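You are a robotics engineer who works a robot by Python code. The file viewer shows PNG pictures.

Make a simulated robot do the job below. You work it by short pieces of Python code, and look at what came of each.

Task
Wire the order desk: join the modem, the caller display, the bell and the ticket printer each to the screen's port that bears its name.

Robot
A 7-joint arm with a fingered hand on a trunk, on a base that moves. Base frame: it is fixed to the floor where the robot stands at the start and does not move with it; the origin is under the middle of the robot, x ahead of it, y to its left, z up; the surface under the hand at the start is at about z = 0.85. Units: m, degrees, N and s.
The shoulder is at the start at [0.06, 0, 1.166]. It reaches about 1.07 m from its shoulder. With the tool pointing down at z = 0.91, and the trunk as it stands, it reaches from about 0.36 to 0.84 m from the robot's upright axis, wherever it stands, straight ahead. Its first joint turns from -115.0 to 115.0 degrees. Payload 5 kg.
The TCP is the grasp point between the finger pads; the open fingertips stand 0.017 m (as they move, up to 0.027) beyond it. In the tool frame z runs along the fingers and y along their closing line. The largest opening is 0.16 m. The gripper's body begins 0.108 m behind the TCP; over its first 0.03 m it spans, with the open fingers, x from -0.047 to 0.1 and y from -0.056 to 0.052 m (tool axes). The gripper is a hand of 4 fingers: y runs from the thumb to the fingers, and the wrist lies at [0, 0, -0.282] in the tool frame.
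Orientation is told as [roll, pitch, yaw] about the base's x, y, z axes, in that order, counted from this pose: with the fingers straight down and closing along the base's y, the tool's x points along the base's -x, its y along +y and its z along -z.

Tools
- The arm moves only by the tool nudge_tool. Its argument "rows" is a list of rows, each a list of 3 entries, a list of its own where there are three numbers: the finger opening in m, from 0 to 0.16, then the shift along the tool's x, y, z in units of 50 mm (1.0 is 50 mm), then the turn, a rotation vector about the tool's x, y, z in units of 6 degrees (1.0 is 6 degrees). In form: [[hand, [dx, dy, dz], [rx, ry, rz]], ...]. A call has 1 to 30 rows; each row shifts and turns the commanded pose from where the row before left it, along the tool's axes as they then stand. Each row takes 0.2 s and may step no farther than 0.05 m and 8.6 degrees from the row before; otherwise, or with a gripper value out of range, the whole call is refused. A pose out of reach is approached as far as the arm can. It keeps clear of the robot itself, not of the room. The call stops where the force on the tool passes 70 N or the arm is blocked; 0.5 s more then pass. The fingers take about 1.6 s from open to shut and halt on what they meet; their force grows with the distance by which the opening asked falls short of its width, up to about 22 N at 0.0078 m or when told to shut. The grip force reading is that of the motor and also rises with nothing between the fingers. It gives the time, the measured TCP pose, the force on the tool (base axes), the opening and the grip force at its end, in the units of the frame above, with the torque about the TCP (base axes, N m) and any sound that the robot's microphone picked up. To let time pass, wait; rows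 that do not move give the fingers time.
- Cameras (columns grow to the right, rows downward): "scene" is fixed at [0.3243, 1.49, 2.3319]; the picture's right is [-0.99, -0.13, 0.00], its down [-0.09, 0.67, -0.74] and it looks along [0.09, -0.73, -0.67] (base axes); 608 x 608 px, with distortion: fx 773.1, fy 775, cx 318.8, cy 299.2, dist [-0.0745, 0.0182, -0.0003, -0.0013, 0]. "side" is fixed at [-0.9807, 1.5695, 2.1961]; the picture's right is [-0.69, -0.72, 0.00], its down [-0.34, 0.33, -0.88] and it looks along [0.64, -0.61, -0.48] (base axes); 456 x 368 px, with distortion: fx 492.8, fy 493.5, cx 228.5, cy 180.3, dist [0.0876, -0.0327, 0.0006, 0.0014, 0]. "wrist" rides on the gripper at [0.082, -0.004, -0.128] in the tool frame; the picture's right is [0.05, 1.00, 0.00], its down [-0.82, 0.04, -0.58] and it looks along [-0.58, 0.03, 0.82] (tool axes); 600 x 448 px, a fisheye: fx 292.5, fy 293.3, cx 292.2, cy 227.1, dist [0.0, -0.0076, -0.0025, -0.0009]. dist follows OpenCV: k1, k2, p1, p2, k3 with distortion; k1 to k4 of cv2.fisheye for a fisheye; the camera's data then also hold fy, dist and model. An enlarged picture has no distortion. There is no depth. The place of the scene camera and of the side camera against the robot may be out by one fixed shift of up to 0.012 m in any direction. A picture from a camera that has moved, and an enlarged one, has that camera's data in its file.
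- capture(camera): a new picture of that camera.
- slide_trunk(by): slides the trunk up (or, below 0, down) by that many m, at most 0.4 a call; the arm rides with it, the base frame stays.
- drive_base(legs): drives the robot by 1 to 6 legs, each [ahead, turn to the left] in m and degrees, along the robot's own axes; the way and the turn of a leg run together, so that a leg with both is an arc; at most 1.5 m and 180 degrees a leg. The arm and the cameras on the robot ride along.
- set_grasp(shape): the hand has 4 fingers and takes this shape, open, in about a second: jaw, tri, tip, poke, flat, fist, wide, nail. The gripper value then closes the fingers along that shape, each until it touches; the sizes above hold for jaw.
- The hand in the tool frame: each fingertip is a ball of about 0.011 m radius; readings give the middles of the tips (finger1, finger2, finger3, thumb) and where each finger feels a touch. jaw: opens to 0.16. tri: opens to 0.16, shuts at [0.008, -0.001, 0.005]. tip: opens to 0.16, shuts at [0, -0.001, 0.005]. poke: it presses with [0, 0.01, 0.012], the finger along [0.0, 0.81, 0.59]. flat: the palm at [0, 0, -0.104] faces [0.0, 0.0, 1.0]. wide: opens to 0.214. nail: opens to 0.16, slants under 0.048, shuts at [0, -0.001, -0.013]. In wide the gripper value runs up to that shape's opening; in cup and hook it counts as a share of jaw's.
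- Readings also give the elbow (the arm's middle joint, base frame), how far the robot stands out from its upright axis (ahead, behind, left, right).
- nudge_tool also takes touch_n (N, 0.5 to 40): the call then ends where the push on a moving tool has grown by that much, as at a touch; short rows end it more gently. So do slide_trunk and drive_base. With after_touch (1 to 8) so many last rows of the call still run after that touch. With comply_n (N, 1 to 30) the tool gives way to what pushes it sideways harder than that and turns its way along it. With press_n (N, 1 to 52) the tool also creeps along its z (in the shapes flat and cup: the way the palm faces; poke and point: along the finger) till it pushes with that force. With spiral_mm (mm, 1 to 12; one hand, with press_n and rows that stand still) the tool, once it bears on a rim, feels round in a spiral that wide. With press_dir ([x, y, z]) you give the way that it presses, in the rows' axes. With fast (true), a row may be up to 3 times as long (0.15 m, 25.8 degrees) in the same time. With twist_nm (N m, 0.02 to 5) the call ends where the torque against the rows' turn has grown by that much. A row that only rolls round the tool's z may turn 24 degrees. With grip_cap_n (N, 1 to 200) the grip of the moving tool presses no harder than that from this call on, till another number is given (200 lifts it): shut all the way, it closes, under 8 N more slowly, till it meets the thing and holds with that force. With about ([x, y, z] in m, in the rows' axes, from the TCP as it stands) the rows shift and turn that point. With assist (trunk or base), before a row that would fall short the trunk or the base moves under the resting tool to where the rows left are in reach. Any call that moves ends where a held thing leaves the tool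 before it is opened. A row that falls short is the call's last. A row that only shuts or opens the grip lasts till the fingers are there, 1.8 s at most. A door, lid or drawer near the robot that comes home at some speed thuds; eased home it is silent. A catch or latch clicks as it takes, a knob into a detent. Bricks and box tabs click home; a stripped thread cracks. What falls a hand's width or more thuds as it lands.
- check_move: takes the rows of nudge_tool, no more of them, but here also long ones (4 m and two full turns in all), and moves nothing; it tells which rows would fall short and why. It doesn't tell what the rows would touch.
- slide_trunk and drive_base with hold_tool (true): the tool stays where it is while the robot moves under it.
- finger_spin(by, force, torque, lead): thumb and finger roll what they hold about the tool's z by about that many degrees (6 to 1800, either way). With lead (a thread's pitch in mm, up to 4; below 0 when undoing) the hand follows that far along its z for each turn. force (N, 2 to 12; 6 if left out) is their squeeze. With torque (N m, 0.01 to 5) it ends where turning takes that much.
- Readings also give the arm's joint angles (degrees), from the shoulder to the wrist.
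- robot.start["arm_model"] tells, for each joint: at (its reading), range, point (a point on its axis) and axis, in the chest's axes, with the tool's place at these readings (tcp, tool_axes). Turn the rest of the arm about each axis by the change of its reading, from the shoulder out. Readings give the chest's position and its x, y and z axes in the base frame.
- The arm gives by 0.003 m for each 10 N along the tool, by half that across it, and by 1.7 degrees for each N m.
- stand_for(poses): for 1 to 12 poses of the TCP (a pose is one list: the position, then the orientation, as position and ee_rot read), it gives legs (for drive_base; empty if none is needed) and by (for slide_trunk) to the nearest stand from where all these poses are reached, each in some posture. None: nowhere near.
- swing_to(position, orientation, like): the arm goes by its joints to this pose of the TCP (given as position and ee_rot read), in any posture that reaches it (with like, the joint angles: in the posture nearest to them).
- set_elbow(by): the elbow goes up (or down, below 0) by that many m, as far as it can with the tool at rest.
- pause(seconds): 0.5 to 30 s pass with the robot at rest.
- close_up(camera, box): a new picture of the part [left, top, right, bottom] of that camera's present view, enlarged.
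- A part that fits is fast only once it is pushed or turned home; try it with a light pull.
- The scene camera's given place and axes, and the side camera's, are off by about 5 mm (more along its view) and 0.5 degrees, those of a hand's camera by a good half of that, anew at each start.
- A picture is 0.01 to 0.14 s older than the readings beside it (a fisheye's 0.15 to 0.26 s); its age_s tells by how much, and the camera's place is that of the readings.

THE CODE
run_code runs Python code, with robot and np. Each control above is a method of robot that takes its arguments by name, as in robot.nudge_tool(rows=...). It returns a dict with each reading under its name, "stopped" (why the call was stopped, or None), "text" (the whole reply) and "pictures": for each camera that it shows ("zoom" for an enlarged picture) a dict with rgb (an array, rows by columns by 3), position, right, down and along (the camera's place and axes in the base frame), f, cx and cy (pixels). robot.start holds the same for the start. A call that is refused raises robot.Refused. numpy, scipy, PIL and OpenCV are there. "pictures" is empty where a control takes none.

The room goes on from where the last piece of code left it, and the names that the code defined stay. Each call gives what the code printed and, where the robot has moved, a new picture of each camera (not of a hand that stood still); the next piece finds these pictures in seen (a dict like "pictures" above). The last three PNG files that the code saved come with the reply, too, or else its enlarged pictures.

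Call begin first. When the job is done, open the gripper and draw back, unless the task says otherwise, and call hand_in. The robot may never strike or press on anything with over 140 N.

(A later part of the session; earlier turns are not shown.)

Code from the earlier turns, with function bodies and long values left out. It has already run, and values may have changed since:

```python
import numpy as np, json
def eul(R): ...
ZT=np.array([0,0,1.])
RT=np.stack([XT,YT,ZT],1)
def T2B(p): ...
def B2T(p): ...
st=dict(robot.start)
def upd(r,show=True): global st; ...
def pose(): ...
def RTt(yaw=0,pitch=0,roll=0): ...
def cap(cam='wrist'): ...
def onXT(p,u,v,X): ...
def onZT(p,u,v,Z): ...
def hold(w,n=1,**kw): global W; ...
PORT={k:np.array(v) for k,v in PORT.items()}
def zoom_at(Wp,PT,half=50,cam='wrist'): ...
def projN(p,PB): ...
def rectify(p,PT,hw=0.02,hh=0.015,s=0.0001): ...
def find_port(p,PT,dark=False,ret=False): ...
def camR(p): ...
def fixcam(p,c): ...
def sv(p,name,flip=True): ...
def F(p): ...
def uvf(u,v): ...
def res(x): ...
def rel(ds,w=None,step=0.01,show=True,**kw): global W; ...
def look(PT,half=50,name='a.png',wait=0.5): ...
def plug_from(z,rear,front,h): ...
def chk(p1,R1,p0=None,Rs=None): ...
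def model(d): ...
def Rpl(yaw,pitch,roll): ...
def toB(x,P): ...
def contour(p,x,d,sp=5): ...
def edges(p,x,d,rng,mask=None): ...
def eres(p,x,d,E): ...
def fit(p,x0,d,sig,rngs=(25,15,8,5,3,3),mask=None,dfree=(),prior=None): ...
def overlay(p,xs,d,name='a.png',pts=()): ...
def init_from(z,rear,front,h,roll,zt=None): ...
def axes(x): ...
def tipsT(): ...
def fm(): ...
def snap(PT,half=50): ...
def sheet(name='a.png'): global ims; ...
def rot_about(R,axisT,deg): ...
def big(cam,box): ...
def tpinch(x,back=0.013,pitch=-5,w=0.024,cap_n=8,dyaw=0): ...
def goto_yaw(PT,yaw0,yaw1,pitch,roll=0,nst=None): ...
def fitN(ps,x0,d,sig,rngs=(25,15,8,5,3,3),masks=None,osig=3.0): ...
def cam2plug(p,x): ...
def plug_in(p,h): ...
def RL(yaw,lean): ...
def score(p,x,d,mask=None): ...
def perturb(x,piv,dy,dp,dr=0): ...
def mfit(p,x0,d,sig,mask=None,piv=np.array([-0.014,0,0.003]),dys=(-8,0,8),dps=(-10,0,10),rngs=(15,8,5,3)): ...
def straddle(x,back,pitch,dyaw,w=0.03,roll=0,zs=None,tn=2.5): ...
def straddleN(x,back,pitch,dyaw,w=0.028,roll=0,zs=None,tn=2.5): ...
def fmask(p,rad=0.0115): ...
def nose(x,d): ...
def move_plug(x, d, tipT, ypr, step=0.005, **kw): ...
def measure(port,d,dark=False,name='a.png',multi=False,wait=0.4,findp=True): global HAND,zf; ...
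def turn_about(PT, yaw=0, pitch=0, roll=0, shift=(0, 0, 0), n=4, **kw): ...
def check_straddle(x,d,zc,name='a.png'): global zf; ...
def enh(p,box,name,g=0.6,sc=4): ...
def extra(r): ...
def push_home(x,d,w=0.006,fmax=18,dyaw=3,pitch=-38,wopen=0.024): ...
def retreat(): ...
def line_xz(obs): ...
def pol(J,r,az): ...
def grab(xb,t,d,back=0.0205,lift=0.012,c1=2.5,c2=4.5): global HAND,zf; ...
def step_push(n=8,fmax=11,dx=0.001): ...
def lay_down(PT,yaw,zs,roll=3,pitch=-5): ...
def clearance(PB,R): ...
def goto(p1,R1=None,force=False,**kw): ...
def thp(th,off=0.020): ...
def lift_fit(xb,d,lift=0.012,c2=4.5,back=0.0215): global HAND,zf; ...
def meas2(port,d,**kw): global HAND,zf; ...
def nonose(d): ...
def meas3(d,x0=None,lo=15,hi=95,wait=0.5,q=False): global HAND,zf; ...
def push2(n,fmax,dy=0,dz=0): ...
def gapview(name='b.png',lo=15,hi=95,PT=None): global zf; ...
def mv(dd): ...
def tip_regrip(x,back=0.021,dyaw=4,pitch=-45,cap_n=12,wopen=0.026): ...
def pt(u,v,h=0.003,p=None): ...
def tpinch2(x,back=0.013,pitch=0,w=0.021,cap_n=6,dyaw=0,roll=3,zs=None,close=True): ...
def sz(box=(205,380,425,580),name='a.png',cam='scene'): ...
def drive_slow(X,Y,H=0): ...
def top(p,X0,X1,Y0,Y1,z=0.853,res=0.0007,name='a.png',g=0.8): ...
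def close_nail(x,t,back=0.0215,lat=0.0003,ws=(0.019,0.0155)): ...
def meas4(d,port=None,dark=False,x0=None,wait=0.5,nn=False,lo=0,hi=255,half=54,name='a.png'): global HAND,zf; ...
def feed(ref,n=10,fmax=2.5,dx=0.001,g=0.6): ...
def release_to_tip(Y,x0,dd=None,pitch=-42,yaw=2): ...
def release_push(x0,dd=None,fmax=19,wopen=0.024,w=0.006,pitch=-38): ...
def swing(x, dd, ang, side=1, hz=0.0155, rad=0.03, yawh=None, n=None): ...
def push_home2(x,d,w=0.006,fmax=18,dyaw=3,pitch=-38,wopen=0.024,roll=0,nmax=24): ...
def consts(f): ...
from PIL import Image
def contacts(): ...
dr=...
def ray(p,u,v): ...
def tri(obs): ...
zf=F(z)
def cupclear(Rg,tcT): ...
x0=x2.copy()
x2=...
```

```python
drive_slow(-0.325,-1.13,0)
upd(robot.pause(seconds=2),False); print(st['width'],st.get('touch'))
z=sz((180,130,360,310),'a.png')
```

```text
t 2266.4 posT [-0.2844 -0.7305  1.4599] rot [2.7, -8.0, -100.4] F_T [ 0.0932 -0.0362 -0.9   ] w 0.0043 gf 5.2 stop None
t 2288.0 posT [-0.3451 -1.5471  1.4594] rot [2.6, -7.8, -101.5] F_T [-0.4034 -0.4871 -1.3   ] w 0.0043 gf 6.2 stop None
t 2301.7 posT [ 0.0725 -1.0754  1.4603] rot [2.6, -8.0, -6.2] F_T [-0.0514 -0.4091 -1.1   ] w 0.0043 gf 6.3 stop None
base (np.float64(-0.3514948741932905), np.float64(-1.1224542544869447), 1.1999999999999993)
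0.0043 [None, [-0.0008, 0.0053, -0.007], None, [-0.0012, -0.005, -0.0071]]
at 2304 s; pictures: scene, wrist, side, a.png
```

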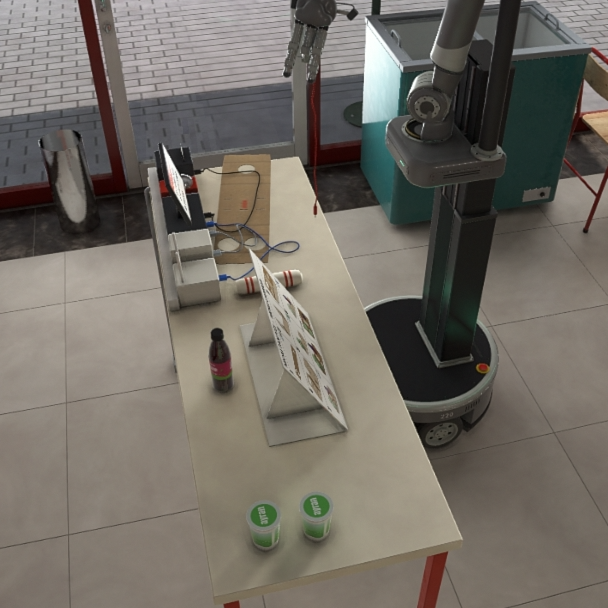

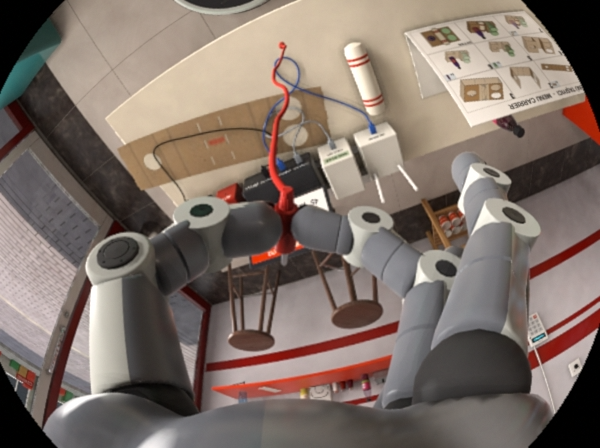

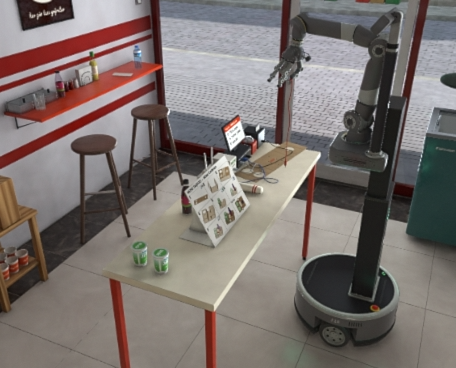

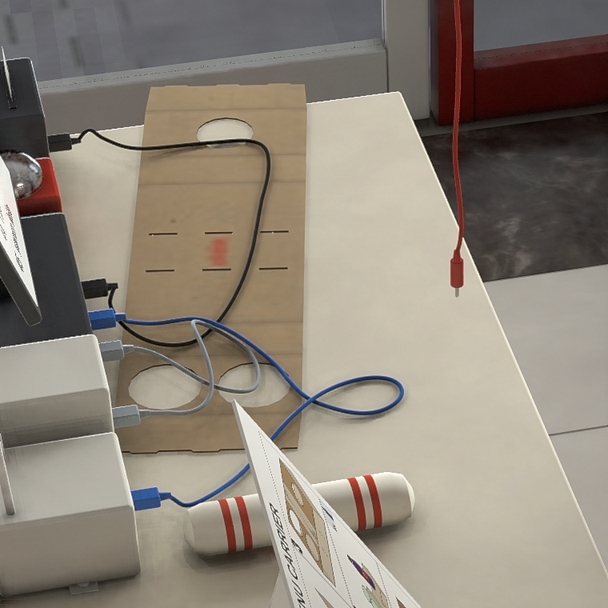

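```python
goto(T2B([0.12,-1.42,1.42]),RTt(-30,-8,3),step=0.008,show=False)
goto(T2B([0.12,-1.42,1.385]),RTt(-30,-8,3),step=0.005)
upd(robot.pause(seconds=3),False)
zs_=sz((255,150,315,210),'b.png')
rel([0,0,-0.02],step=0.003,show=False)
rel([0,0.04,-0.025],step=0.003,show=False)
rel([0,0.04,-0.06],step=0.005)
upd(robot.pause(seconds=1),False)
zs_=sz((235,150,335,250),'a.png')
```

```text
t 2315.5 posT [ 0.1219 -1.42    1.3859] rot [3.0, -8.1, -9.1] F_T [ 0.   0.  -0.5] w 0.0043 gf 5.3 stop None
t 2327.3 posT [ 0.1208 -1.3394  1.278 ] rot [3.0, -8.2, -9.1] F_T [ 0.0723  0.1865 -0.2   ] w 0.0038 gf 5.9 stop None
at 2329 s; pictures: scene, wrist, side, b.png, a.png
```

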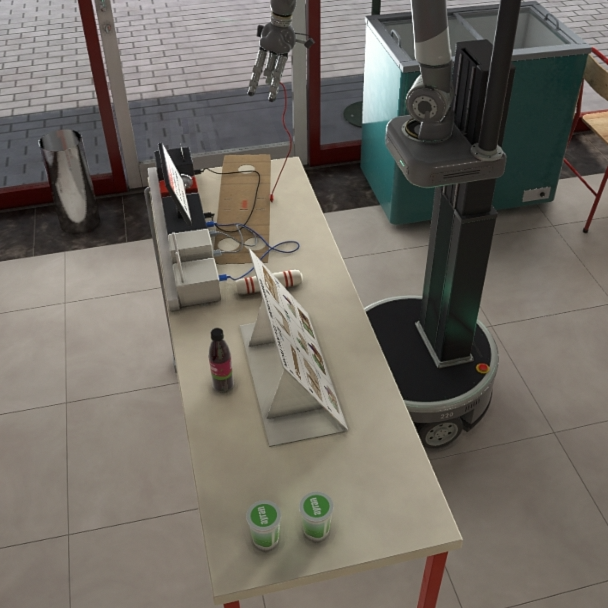

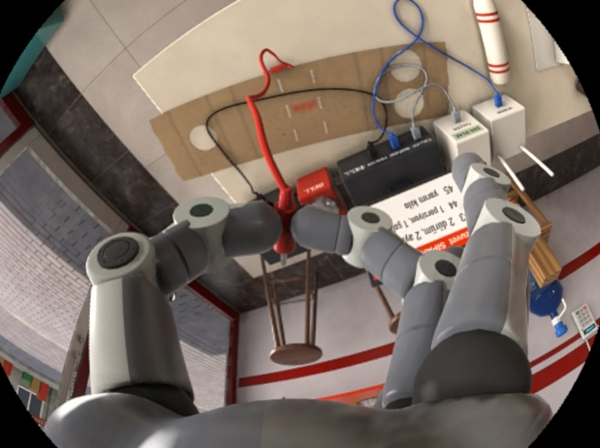

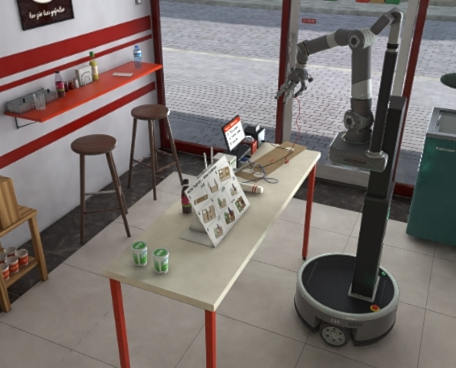

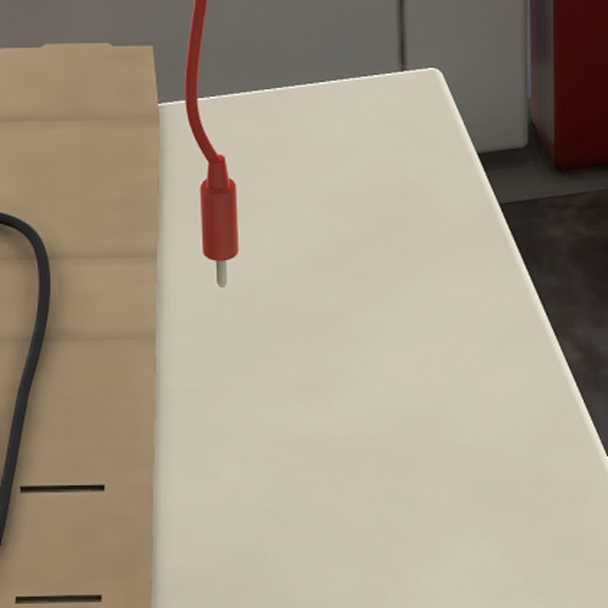

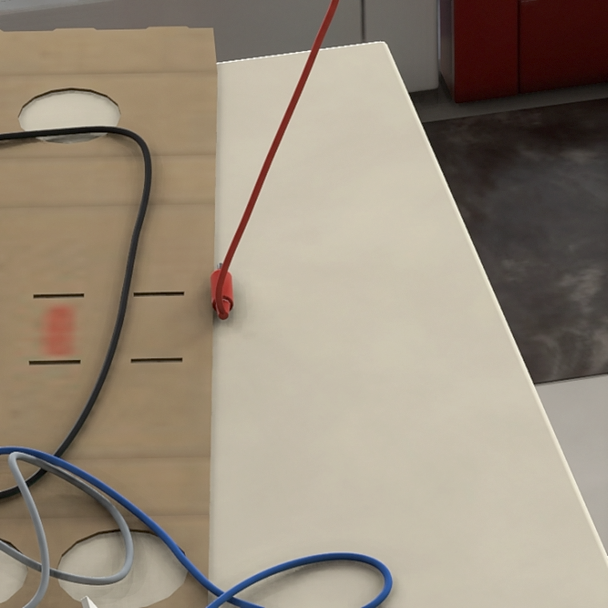

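```python
goto(T2B([0.13,-1.27,1.15]),RTt(-15,-8,5),step=0.012,show=False)
goto(T2B([0.20,-1.28,1.03]),RTt(0,-8,12),step=0.012,astep=3,show=False)
goto(T2B([0.30,-1.305,0.96]),RTt(3,-6,22),step=0.012,astep=3)
x,_=meas4(dr,name='b.png')
Wb=cap(); zp0=F(zoom_at(Wb,[0.3785,-1.308,0.90],60)); sv(zp0,'a.png')
z=sz((180,130,340,290),'c.png')
```

```text
t 2337.4 posT [ 0.2996 -1.3047  0.9588] rot [21.8, -5.9, 24.2] F_T [ 0.1599  0.6888 -0.6   ] w 0.0032 gf 5.7 stop None
plug [ 0.318  -1.3063  0.9658] [ 4.4 -3.4 10.8] nose [ 0.3312 -1.3053  0.9666] f3 0.3293 hand [21.6 -5.9  2.9] pads [-19.1   6.6 -19.8   4.5]
at 2338 s; pictures: scene, wrist, side, b.png, a.png, c.png
```

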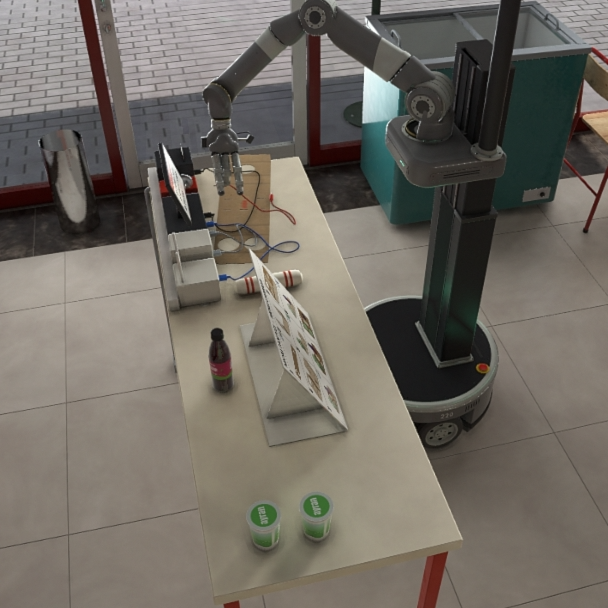

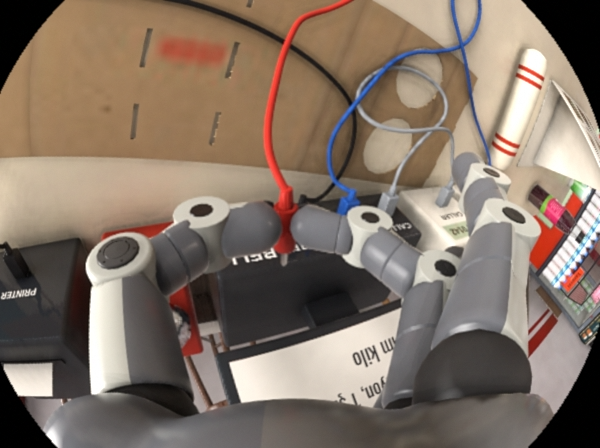

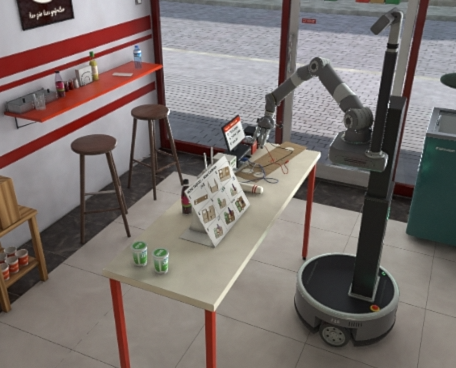

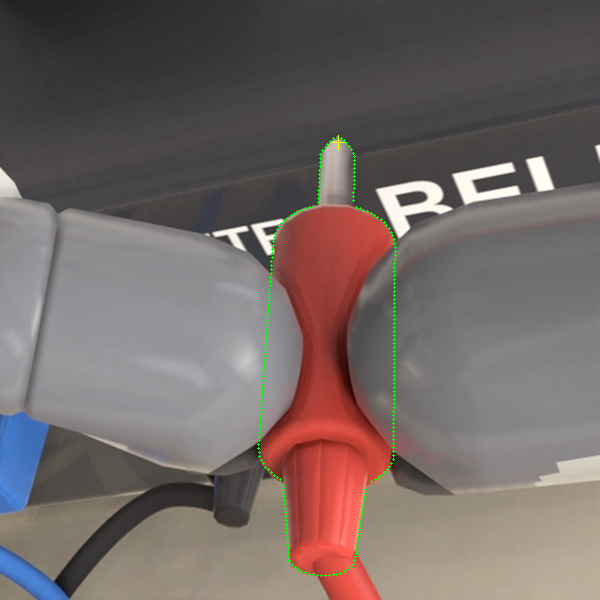

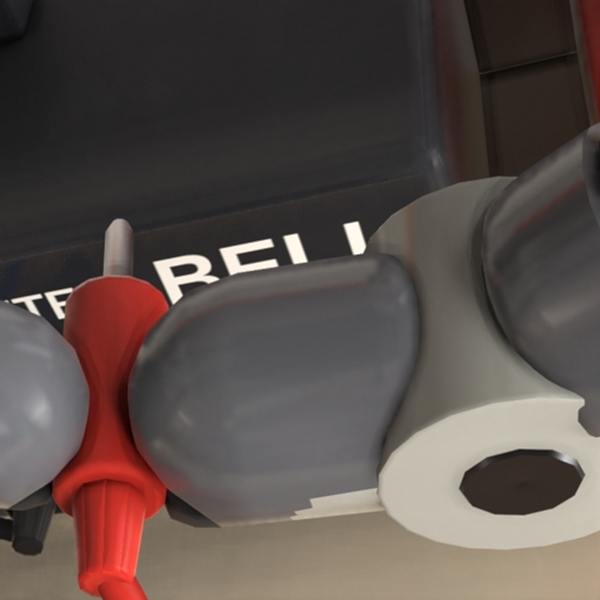

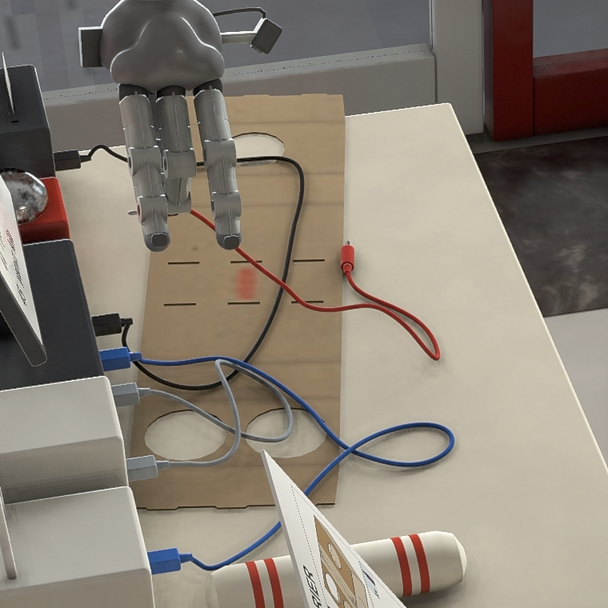

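```python
hold(0.0,1,grip_cap_n=4.5)
z0=zp0
def move_round(x,d,tipT,yaw,pitch,roll_hand,step=0.005,**kw):
    # hand roll is free for a round plug: pick plug roll so that the hand's roll comes out as wanted
    best=None
    for ro in np.arange(-60,60,0.5):
        dR=RT@Rpl(yaw,pitch,ro)@Rpl(*x[3:]).T@RT.T; e=eul(dR@pose()[1])
        if best is None or abs(e[0]-roll_hand)<best[0]: best=(abs(e[0]-roll_hand),ro)
    return move_plug(x,d,tipT,(yaw,pitch,best[1]),step=step,**kw)
move_round(x,dr,[0.357,-1.308,0.915],2,0,22,step=0.008,touch_n=3)
x,_=meas4(dr,name='b.png'); z1=zf
move_round(x,dr,[0.360,-1.308,0.891],2,0,22,step=0.004,touch_n=3); print(contacts())
x,_=meas4(dr,name='c.png')
Wb=cap(); zp1=F(zoom_at(Wb,[0.3785,-1.308,0.895],50)); sv(zp1,'a.png')
```

```text
t 2341.4 posT [ 0.325  -1.3068  0.9106] rot [22.4, -2.7, 21.7] F_T [-0.1294 -0.0571 -0.1   ] w 0.0032 gf 4.5 stop None
plug [ 0.3417 -1.3088  0.9173] [2.2 0.2 9.2] nose [ 0.355  -1.3083  0.9173] f3 0.3612 hand [22.4 -2.7  0.5] pads [-16.6   5.9 -17.3   2.8]
t 2343.7 posT [ 0.3291 -1.3071  0.8833] rot [22.4, -2.7, 21.7] F_T [1.077  0.0113 0.    ] w 0.0032 gf 4.4 stop None
[None, array([ 0.3292, -1.3045,  0.89  ]), None, array([ 0.3297, -1.3143,  0.8864])]
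plug [ 0.3476 -1.3091  0.8899] [2.1 0.  9.1] nose [ 0.3609 -1.3087  0.8899] f3 0.3656 hand [22.4 -2.7  0.5] pads [-18.1   6.  -18.8   2.9]
at 2344 s; pictures: scene, wrist, side, b.png, c.png, a.png
```

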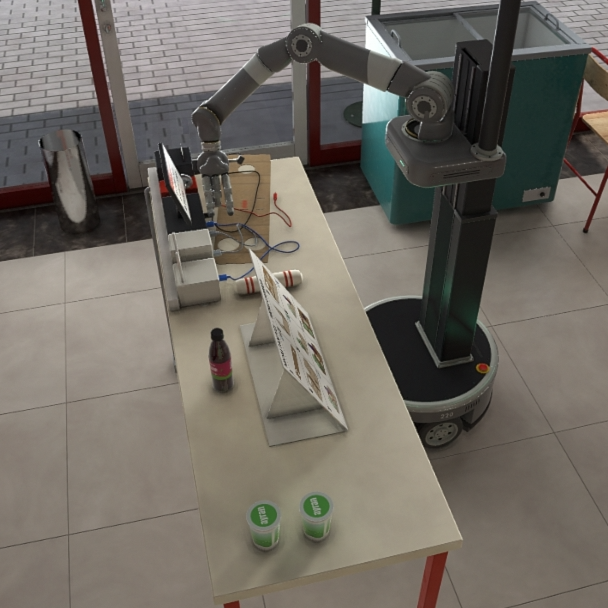

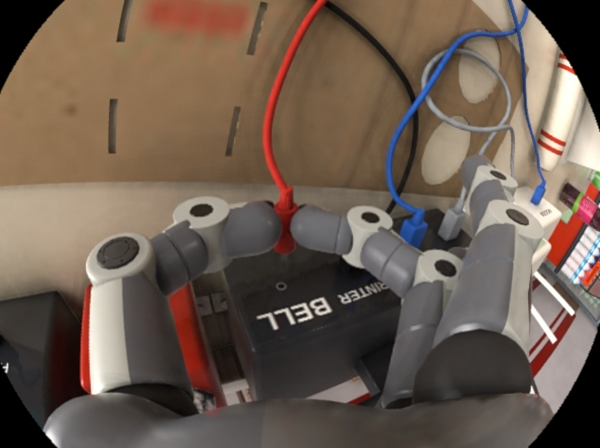

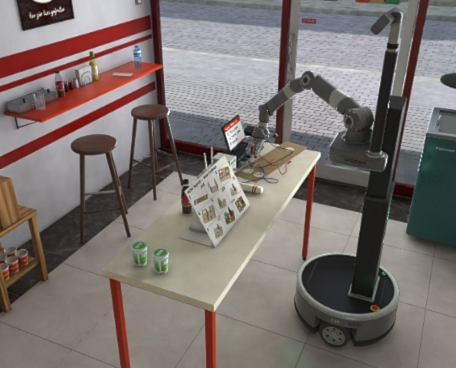

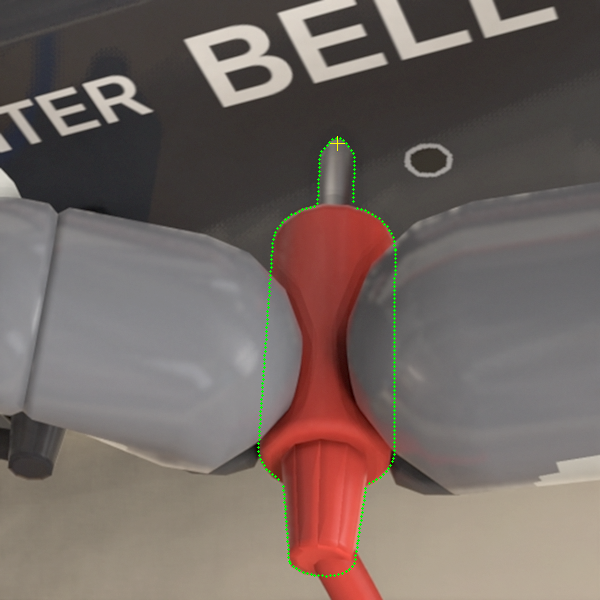

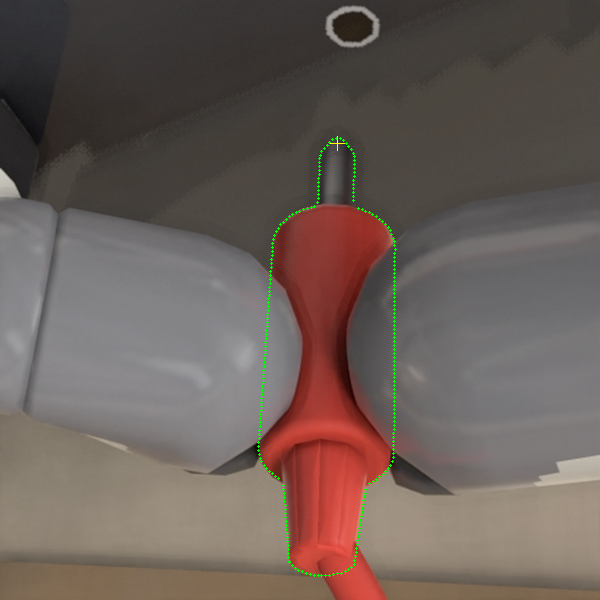

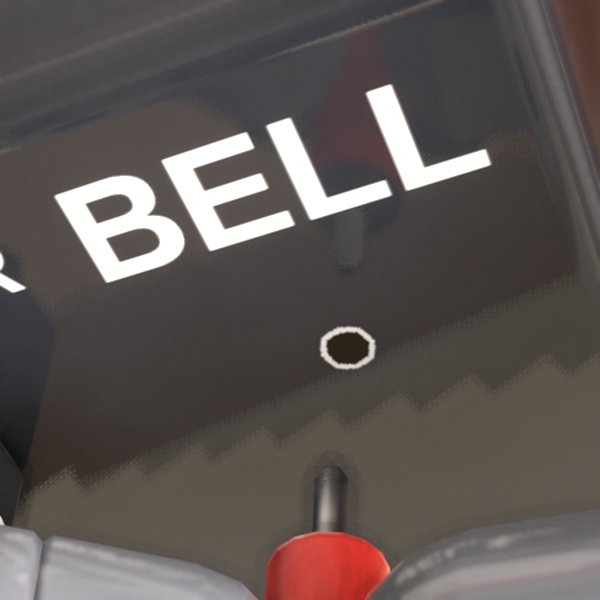

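```python
print('tri',tri([(z1,*uvf(429,160)),(zp1,*uvf(348,347))]))
for X in (0.376,0.378,0.380,0.382): print(X,onXT(zp1,*uvf(348,347),X), onXT(zf,*uvf(353,26),X), onXT(z1,*uvf(429,160),X))
N=nose(x,dr); print('nose',N)
# mirror: image of the nose lies on the line N + t*X
o,dd=ray(zp1,*uvf(348,268)); o=B2T(o); dd=RT.T@dd
t=(N[2]-o[2])/dd[2]; M_=o+t*dd; print('mirror',M_,'plane X',(M_[0]+N[0])/2)
print(np.round(599-projN(zp1,T2B(N)),1))
```

```text
tri [ 0.3788 -1.3087  0.8895]
0.376 [ 0.376  -1.3102  0.8919] [ 0.376  -1.3102  0.8918] [ 0.376  -1.3091  0.892 ]
0.378 [ 0.378  -1.3095  0.8903] [ 0.378  -1.3095  0.8903] [ 0.378  -1.3084  0.8901]
0.38 [ 0.38   -1.3088  0.8888] [ 0.38   -1.3088  0.8887] [ 0.38   -1.3077  0.8882]
0.382 [ 0.382  -1.3081  0.8872] [ 0.382  -1.3081  0.8871] [ 0.382  -1.307   0.8862]
nose [ 0.3609 -1.3087  0.8899]
mirror [ 0.392  -1.3085  0.8899] plane X 0.37642591156776706
[332.1 468.4]
at 2344 s; pictures: none, as the robot has not moved
```

```python
PORT['sB']=np.array([0.377,-1.3098,0.8912])
mv([0.005,-0.0011,0.0014]); mv([0.0055,0,0])
x,_=meas4(dr,name='c.png')
Wb=cap(); zp1=F(zoom_at(Wb,[0.375,-1.3098,0.891],25)); sv(zp1,'a.png'); print(np.round(599-projN(zp1,T2B(nose(x,dr))),1)); print(tipsT(),contacts())
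```

```text
[ 0.334  -1.3077  0.8847] [-0.   0.2  0.5] w 0.0032 [ 0.3339 -1.305   0.8915] [ 0.3348 -1.315   0.8879]  []
   [ 0.3403 -1.3075  0.8853] [-0.3 -0.5  0.6] w 0.0032 [ 0.3406 -1.304   0.8916] [ 0.3411 -1.3145  0.888 ]  []
plug [ 0.361  -1.3106  0.8902] [ 0.  -5.1  9.6] nose [ 0.3742 -1.3106  0.8914] f3 0.3765 hand [22.4 -2.7  0.5] pads [-20.    9.4 -20.4   6.5]
[337.9 306.3]
[[ 0.3073 -1.2134  0.9219]
 [ 0.34   -1.3011  0.8996]
 [ 0.367  -1.2054  0.9315]
 [ 0.3402 -1.3259  0.8924]] [None, array([ 0.3406, -1.3048,  0.8919]), None, array([ 0.3416, -1.315 ,  0.8871])]
at 2348 s; pictures: scene, wrist, side, c.png, a.png
```

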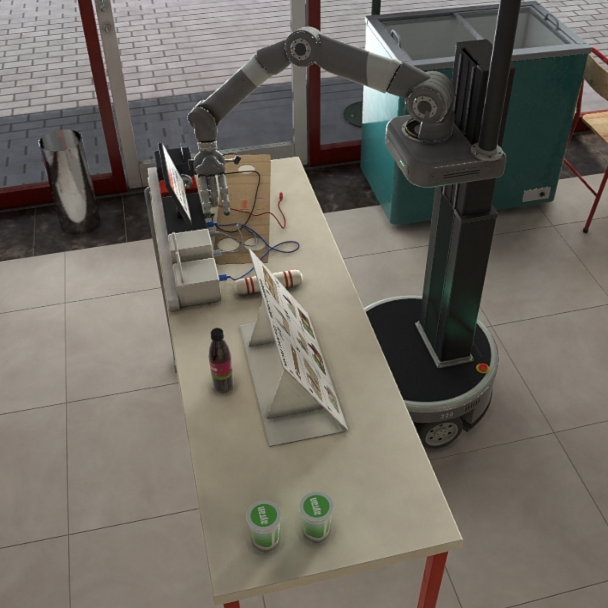

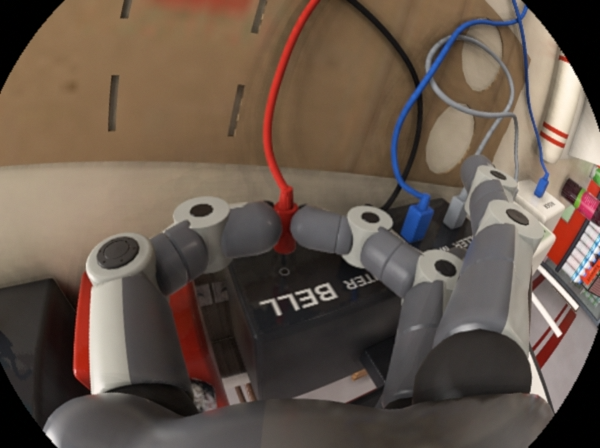

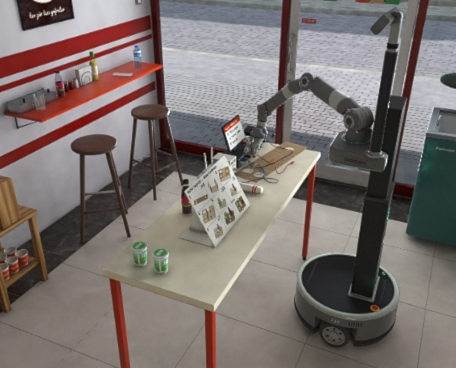

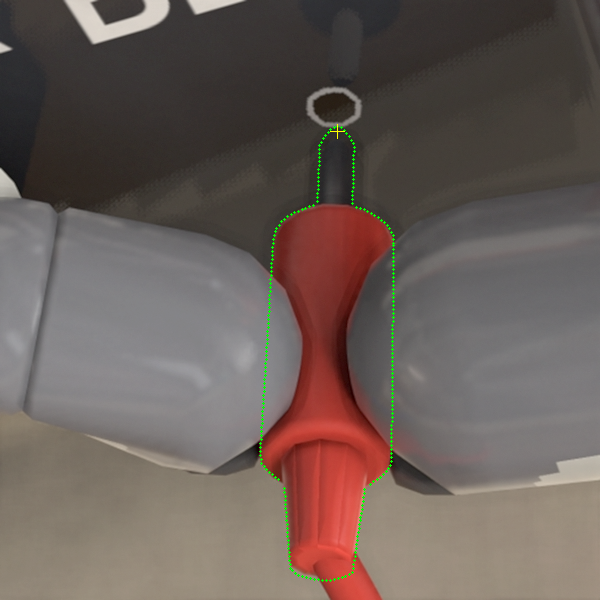

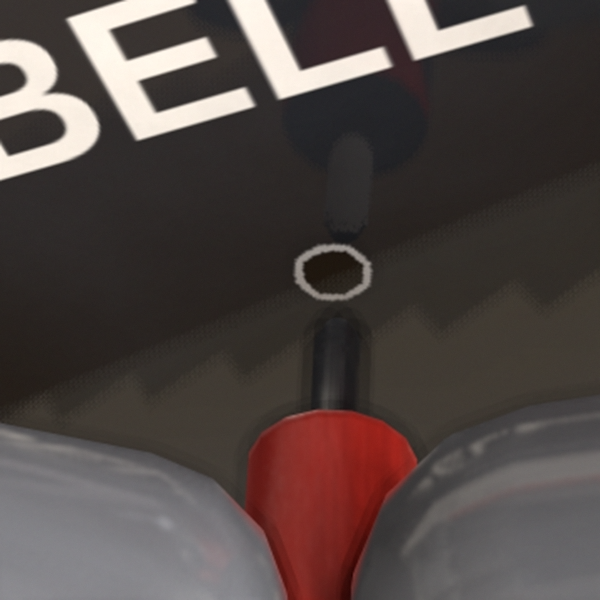

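```python
turn_about([0.372,-1.3101,0.8905],roll=7,shift=(0,0.0003,0.0008),n=4)
upd(robot.pause(seconds=0.6),False)
Wb=cap(); zp1=F(zoom_at(Wb,[0.375,-1.3098,0.891],25)); 
def svg(p,name,g=0.6):
    im=np.asarray(p['rgb']).astype(float)[::-1,::-1]; Image.fromarray((255*(im/255)**g).astype(np.uint8)).save(name)
svg(zp1,'a.png'); print(tipsT(),contacts(),st['width']); P_,R_=pose(); print(clearance(P_+RT@np.array([0.012,0,0]),R_))
```

```text
t 2349.1 posT [ 0.3388 -1.3063  0.8851] rot [29.2, -2.9, 21.5] F_T [-0.0057  0.5385 -0.1   ] w 0.0032 gf 4.5 stop None
[[ 0.3056 -1.2176  0.9323]
 [ 0.3384 -1.302   0.9   ]
 [ 0.3652 -1.2107  0.943 ]
 [ 0.3387 -1.3258  0.89  ]] [None, array([ 0.3392, -1.3041,  0.8919]), None, array([ 0.34  , -1.3137,  0.8863])] 0.0032
-0.019583933247919627
at 2350 s; pictures: scene, wrist, side, a.png
```

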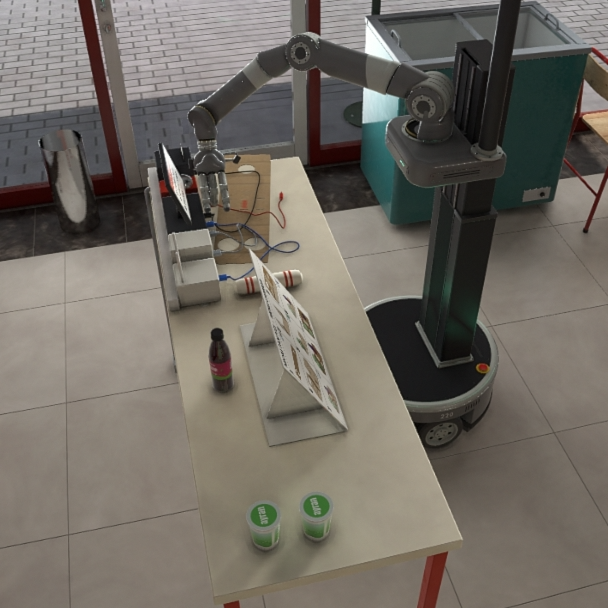

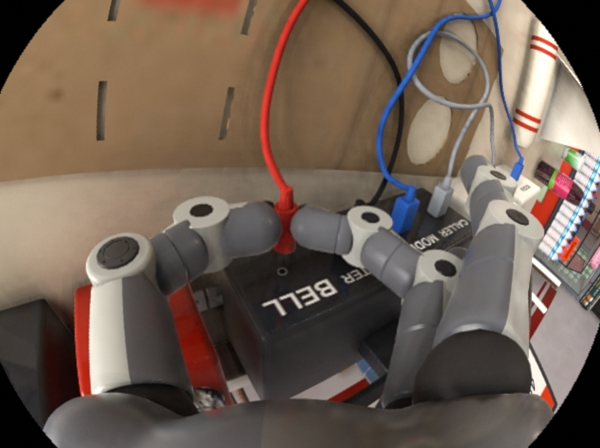

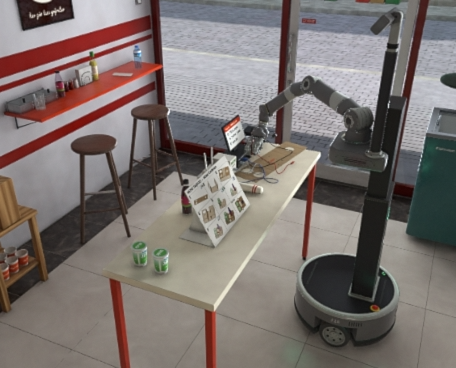

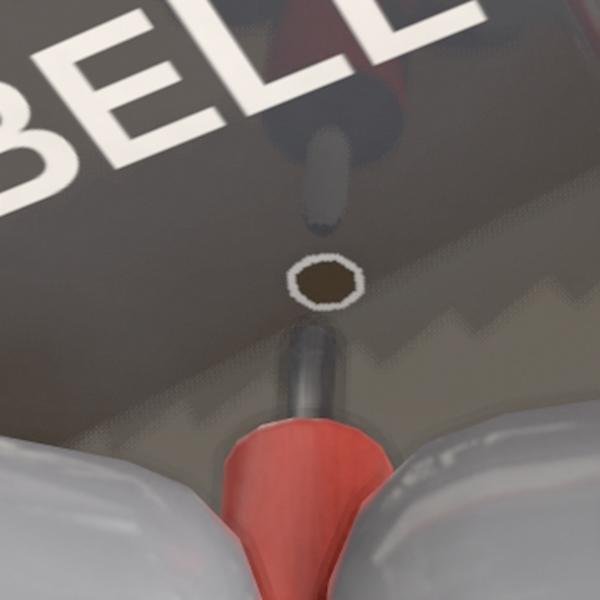

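```python
mv([0.002,-0.0005,-0.0004]); mv([0.0015,0,0])
Wb=cap(); svg(zoom_at(Wb,[0.375,-1.3098,0.891],25),'b.png')
for i in range(10):
    f=mv([0.001,0,0])
    if f[0]<-2.5 or contacts()[2] is not None: break
Wb=cap(); svg(zoom_at(Wb,[0.368,-1.3098,0.891],40),'a.png')
```

```text
[ 0.3399 -1.3083  0.8862] [ 0.   0.6 -0.1] w 0.0032 [ 0.3394 -1.3071  0.8931] [ 0.3406 -1.3151  0.887 ]  []
   [ 0.3433 -1.3065  0.8865] [ 0.4  0.4 -1.3] w 0.0032 [ 0.3419 -1.3047  0.8933] [ 0.3441 -1.3139  0.8868]  []
   [ 0.3462 -1.3075  0.8856] [ 0.1 -0.8  1.1] w 0.0032 [ 0.346  -1.3053  0.8921] [ 0.3471 -1.3149  0.8861]  []
   [ 0.3449 -1.3085  0.8866] [-0.3  0.2  0.8] w 0.0032 [ 0.3446 -1.3062  0.8928] [ 0.3461 -1.3158  0.8868]  []
   [ 0.3443 -1.3066  0.8858] [ 0.  -0.8 -0.3] w 0.0032 [ 0.3437 -1.3046  0.8926] [ 0.345  -1.3145  0.8867]  []
   [ 0.3443 -1.3067  0.8858] [-0.3  0.1 -0.4] w 0.0032 [ 0.344  -1.3044  0.8919] [ 0.3452 -1.3139  0.8863]  []
   [ 0.3476 -1.3079  0.8868] [-0.3 -0.8 -0.8] w 0.0032 [ 0.3481 -1.3051  0.894 ] [ 0.3497 -1.3154  0.887 ]  []
   [ 0.3487 -1.3075  0.8863] [-2.4 -0.  -0.2] w 0.0032 [ 0.3484 -1.3056  0.893 ] [ 0.3512 -1.3146  0.8871]  []
   [ 0.3485 -1.308   0.887 ] [-2.7 -0.8  0.6] w 0.0032 [ 0.3495 -1.306   0.8937] [ 0.3495 -1.315   0.8875]  []
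at 2359 s; pictures: scene, wrist, side, b.png, a.png
```

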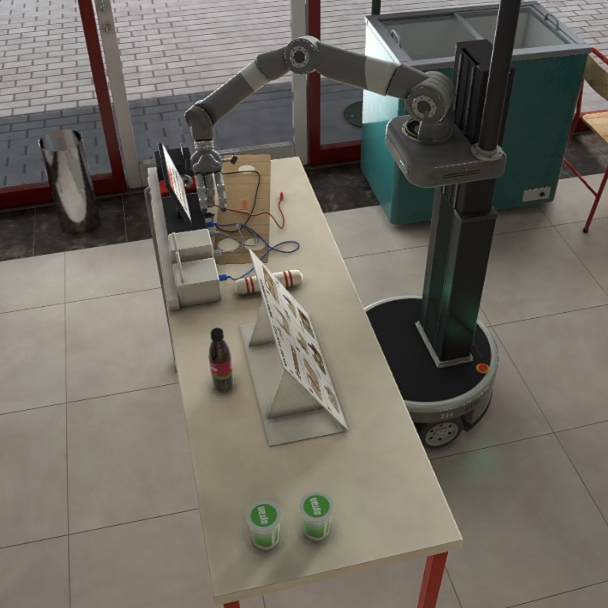

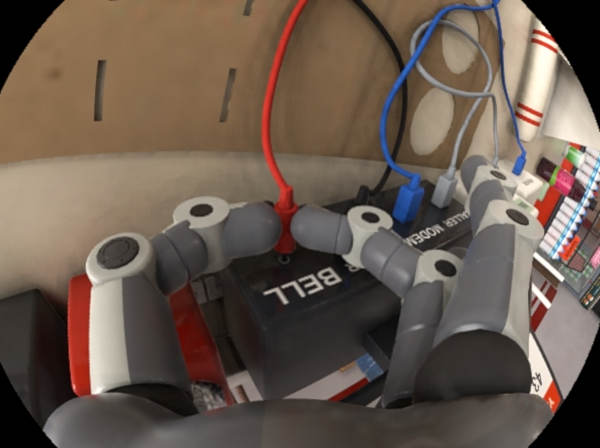

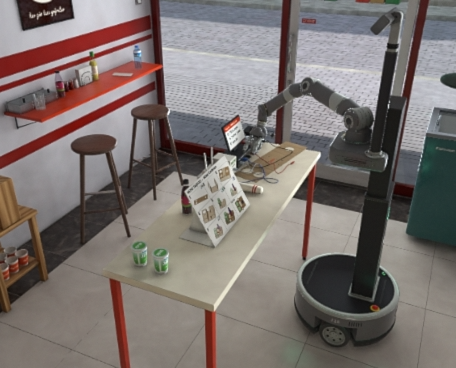

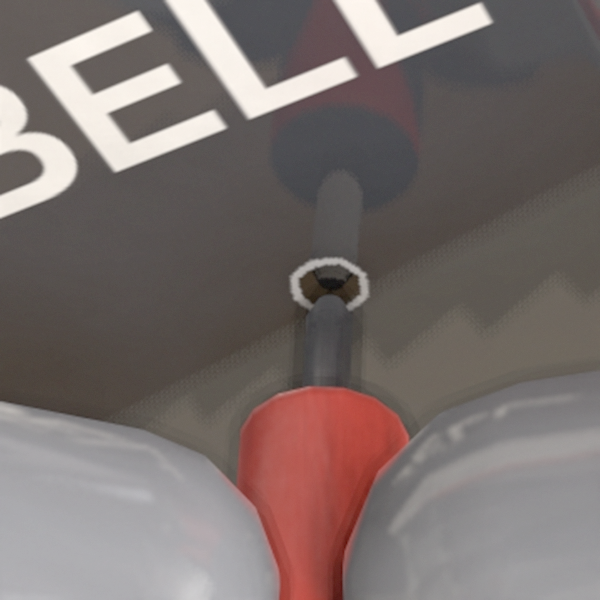

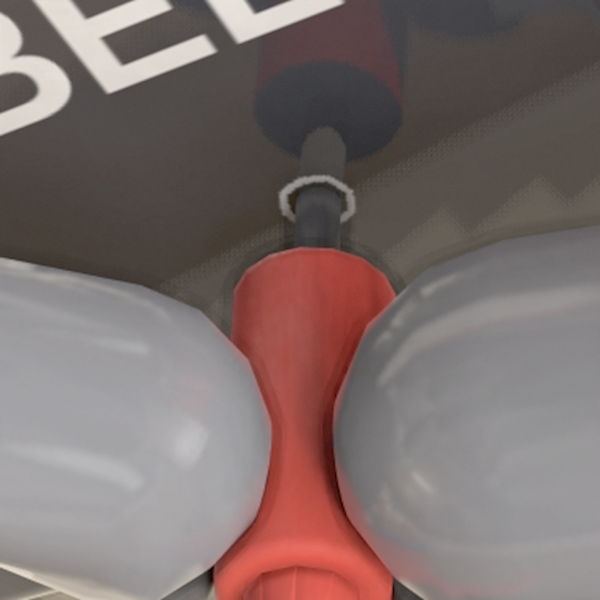

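```python
hold(0.0,1,grip_cap_n=6)
for i in range(6):
    f=mv([0.001,0,0])
    if f[0]<-6.5 or contacts()[2] is not None: break
Wb=cap(); svg(zoom_at(Wb,[0.365,-1.3098,0.891],50),'a.png')
```

```text
[ 0.3514 -1.3072  0.8882] [-2.   0.2  1. ] w 0.0032 [ 0.3511 -1.3037  0.893 ] [ 0.353  -1.3139  0.887 ]  []
   [ 0.352  -1.3074  0.8878] [-3.8  0.6  0.7] w 0.003 [ 0.3513 -1.3047  0.8935] [ 0.3545 -1.3136  0.8865] F3 []
at 2362 s; pictures: scene, wrist, side, a.png
```

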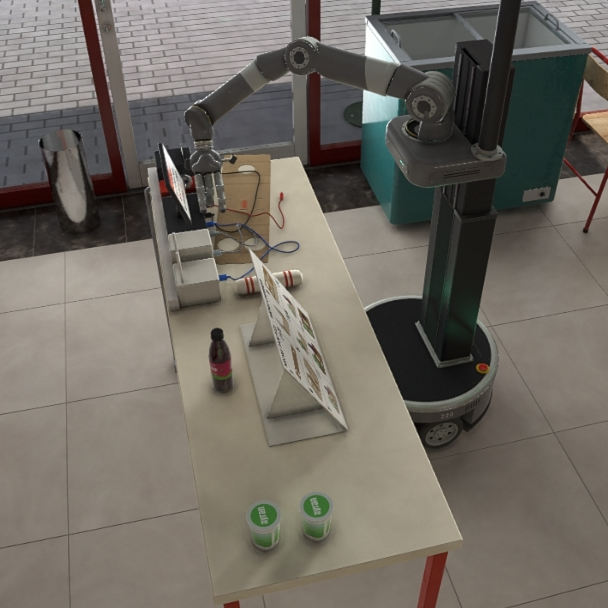

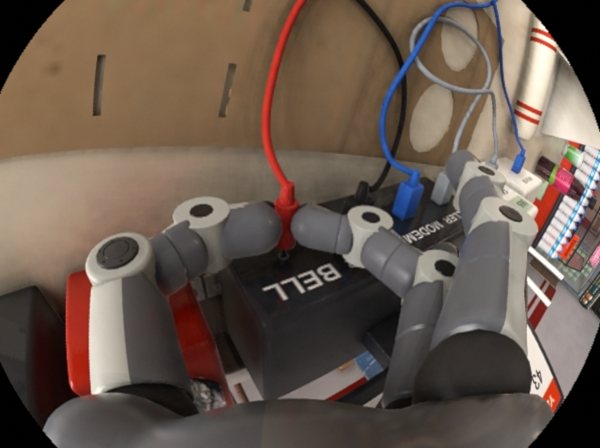

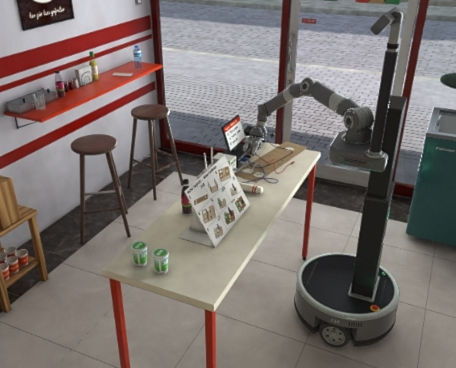

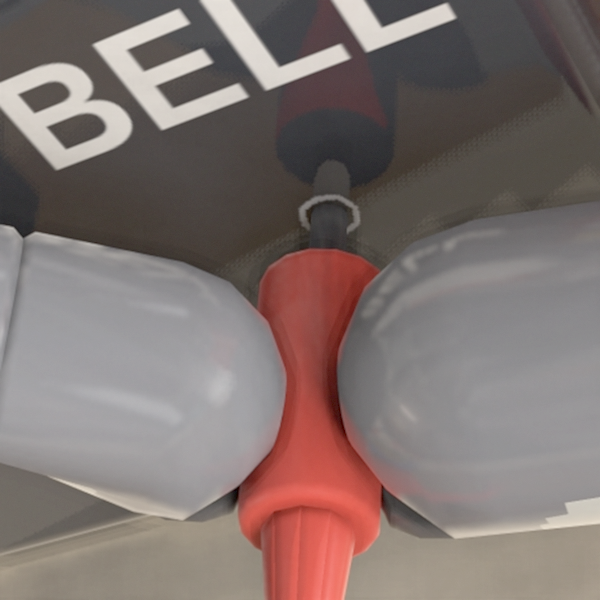

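```python
print(contacts())
mv([-0.001,0,0]); hold(0.011,2,grip_cap_n=200); fm(); hold(0.022,2)
up=RT.T@(-pose()[1][:,2]); rel(up*0.03+[-0.008,0,0],step=0.008,show=False)
rel([-0.015,0.01,0.02],step=0.012,show=False)
goto(T2B([0.31,-1.31,0.96]),RTt(2,-42,0),step=0.02,astep=7)
upd(robot.set_grasp(shape='tip'),False); W=0.16; hold(0.024,3)
goto(T2B([0.338,-1.31,0.918]),RTt(2,-42,0),step=0.02)
x,_=meas4(dr,nn=True,x0=[0.369,-1.3098,0.8905,1,0,0])
```

```text
[None, array([ 0.3513, -1.3047,  0.8935]), array([ 0.3802, -1.2178,  0.9274]), array([ 0.3545, -1.3136,  0.8865])]
   [ 0.3521 -1.3074  0.8878] [-1.3  0.9  3.1] w 0.003 [ 0.3508 -1.3051  0.893 ] [ 0.3561 -1.3135  0.8864] F3 []
   F [-0.   1.3  1.4] touch [None, None, [-0.0306, 0.0974, 0.0098], None] w 0.0107 f2 [ 0.3518 -1.299   0.9049]
t 2370.8 posT [ 0.3076 -1.3084  0.9605] rot [0.4, -41.8, 22.5] F_T [0.999  0.3633 0.    ] w 0.0223 gf 0.0 stop None
t 2376.0 posT [ 0.338  -1.3095  0.9173] rot [-0.3, -41.8, 23.5] F_T [0.1808 0.4662 0.3   ] w 0.0245 gf 0.1 stop None
plug [ 0.3676 -1.3097  0.8913] [ 0.7 -3.9 -1. ] nose [ 0.3808 -1.3095  0.8922] f3 0.3574 hand [ -0.3 -41.8   2.3] pads [-25.2  23.6 -24.   24.6]
at 2376 s; pictures: scene, wrist, side, a.png
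```

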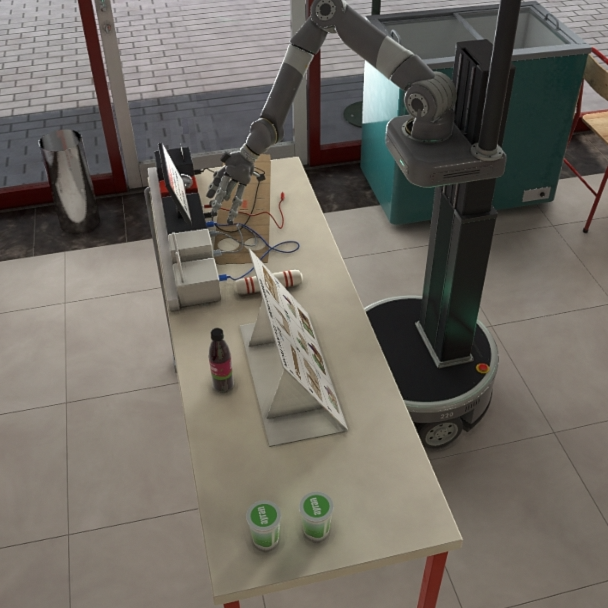

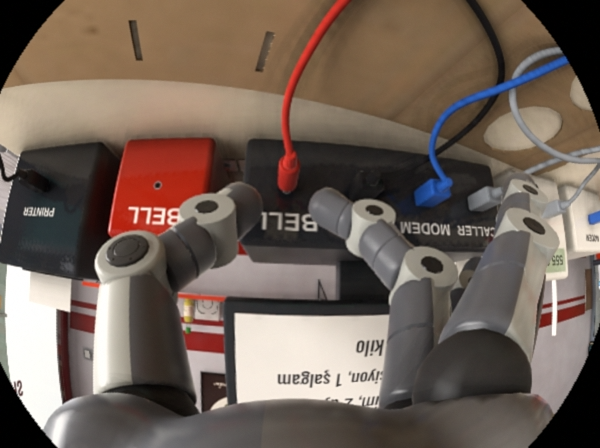

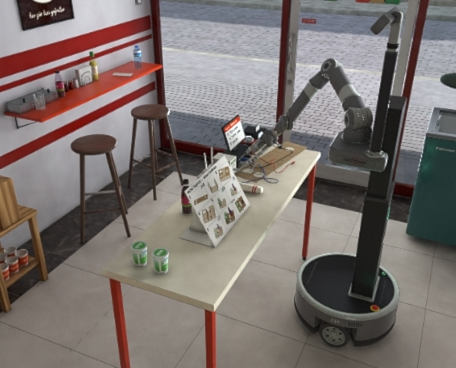

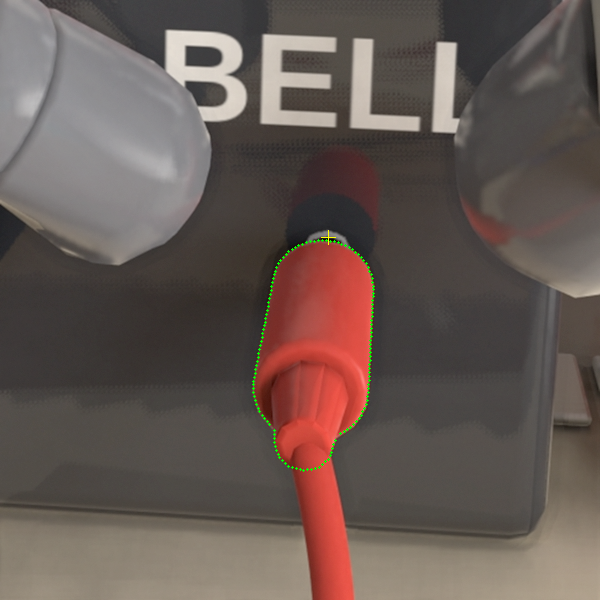

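```python
def push_round(x,dd,zport,back=0.033,dyaw=3,pitch=-42,roll=6,cap_n=12,fmax=17,nmax=22):
    ax=Rpl(*x[3:])[:,0]; pc=x[:3]-ax*back
    Rg=RTt(dyaw,pitch,roll); tc=T2B(pc)-Rg@np.array([0,-0.0005,0.005])
    goto(tc+ZT*0.018,Rg,w=0.02,step=0.01,show=False); hold(0.02,1)
    r=goto(tc,Rg,step=0.004,touch_n=3); print(r.get('touch'))
    upd(robot.pause(seconds=0.5),False); tp=tipsT(); e=pc-(tp[1]+tp[3])/2; print('err',e); rel(e,show=False)
    hold(0.0,3,grip_cap_n=3); fm(); hold(0.0,2,grip_cap_n=cap_n); fm()
    mv([0,0,float(np.clip(zport-pc[2],-0.003,0.003))])
push_round(x,dr,0.891)
Wb=cap(); svg(zoom_at(Wb,[0.355,-1.3098,0.891],50),'a.png'); print(tipsT())
```

```text
t 2379.4 posT [ 0.331  -1.3118  0.8924] rot [5.9, -42.1, 24.6] F_T [ 0.5899  0.4147 -0.7   ] w 0.0188 gf 0.0 stop None
None
err [-0.0003  0.0018  0.0005]
   F [0.  1.2 0. ] touch [None, [0.0012, 0.0032, 0.0076], None, [-0.0018, -0.0042, 0.0093]] w 0.0 f2 [ 0.3343 -1.2971  0.8885]
   F [-0.2  0.1  0.2] touch [None, [0.0012, 0.0034, 0.0071], None, [-0.0015, -0.0035, 0.0079]] w 0.0 f2 [ 0.3345 -1.2971  0.8885]
   [ 0.3312 -1.3088  0.8958] [-1.  -0.5  0.7] w 0.0 [ 0.3349 -1.304   0.8907] [ 0.3373 -1.3115  0.8901]  []
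[[ 0.2989 -1.2158  0.88  ]
 [ 0.3341 -1.2968  0.8911]
 [ 0.3408 -1.2055  0.9227]
 [ 0.3365 -1.3211  0.8914]]
at 2386 s; pictures: scene, wrist, side, a.png
```

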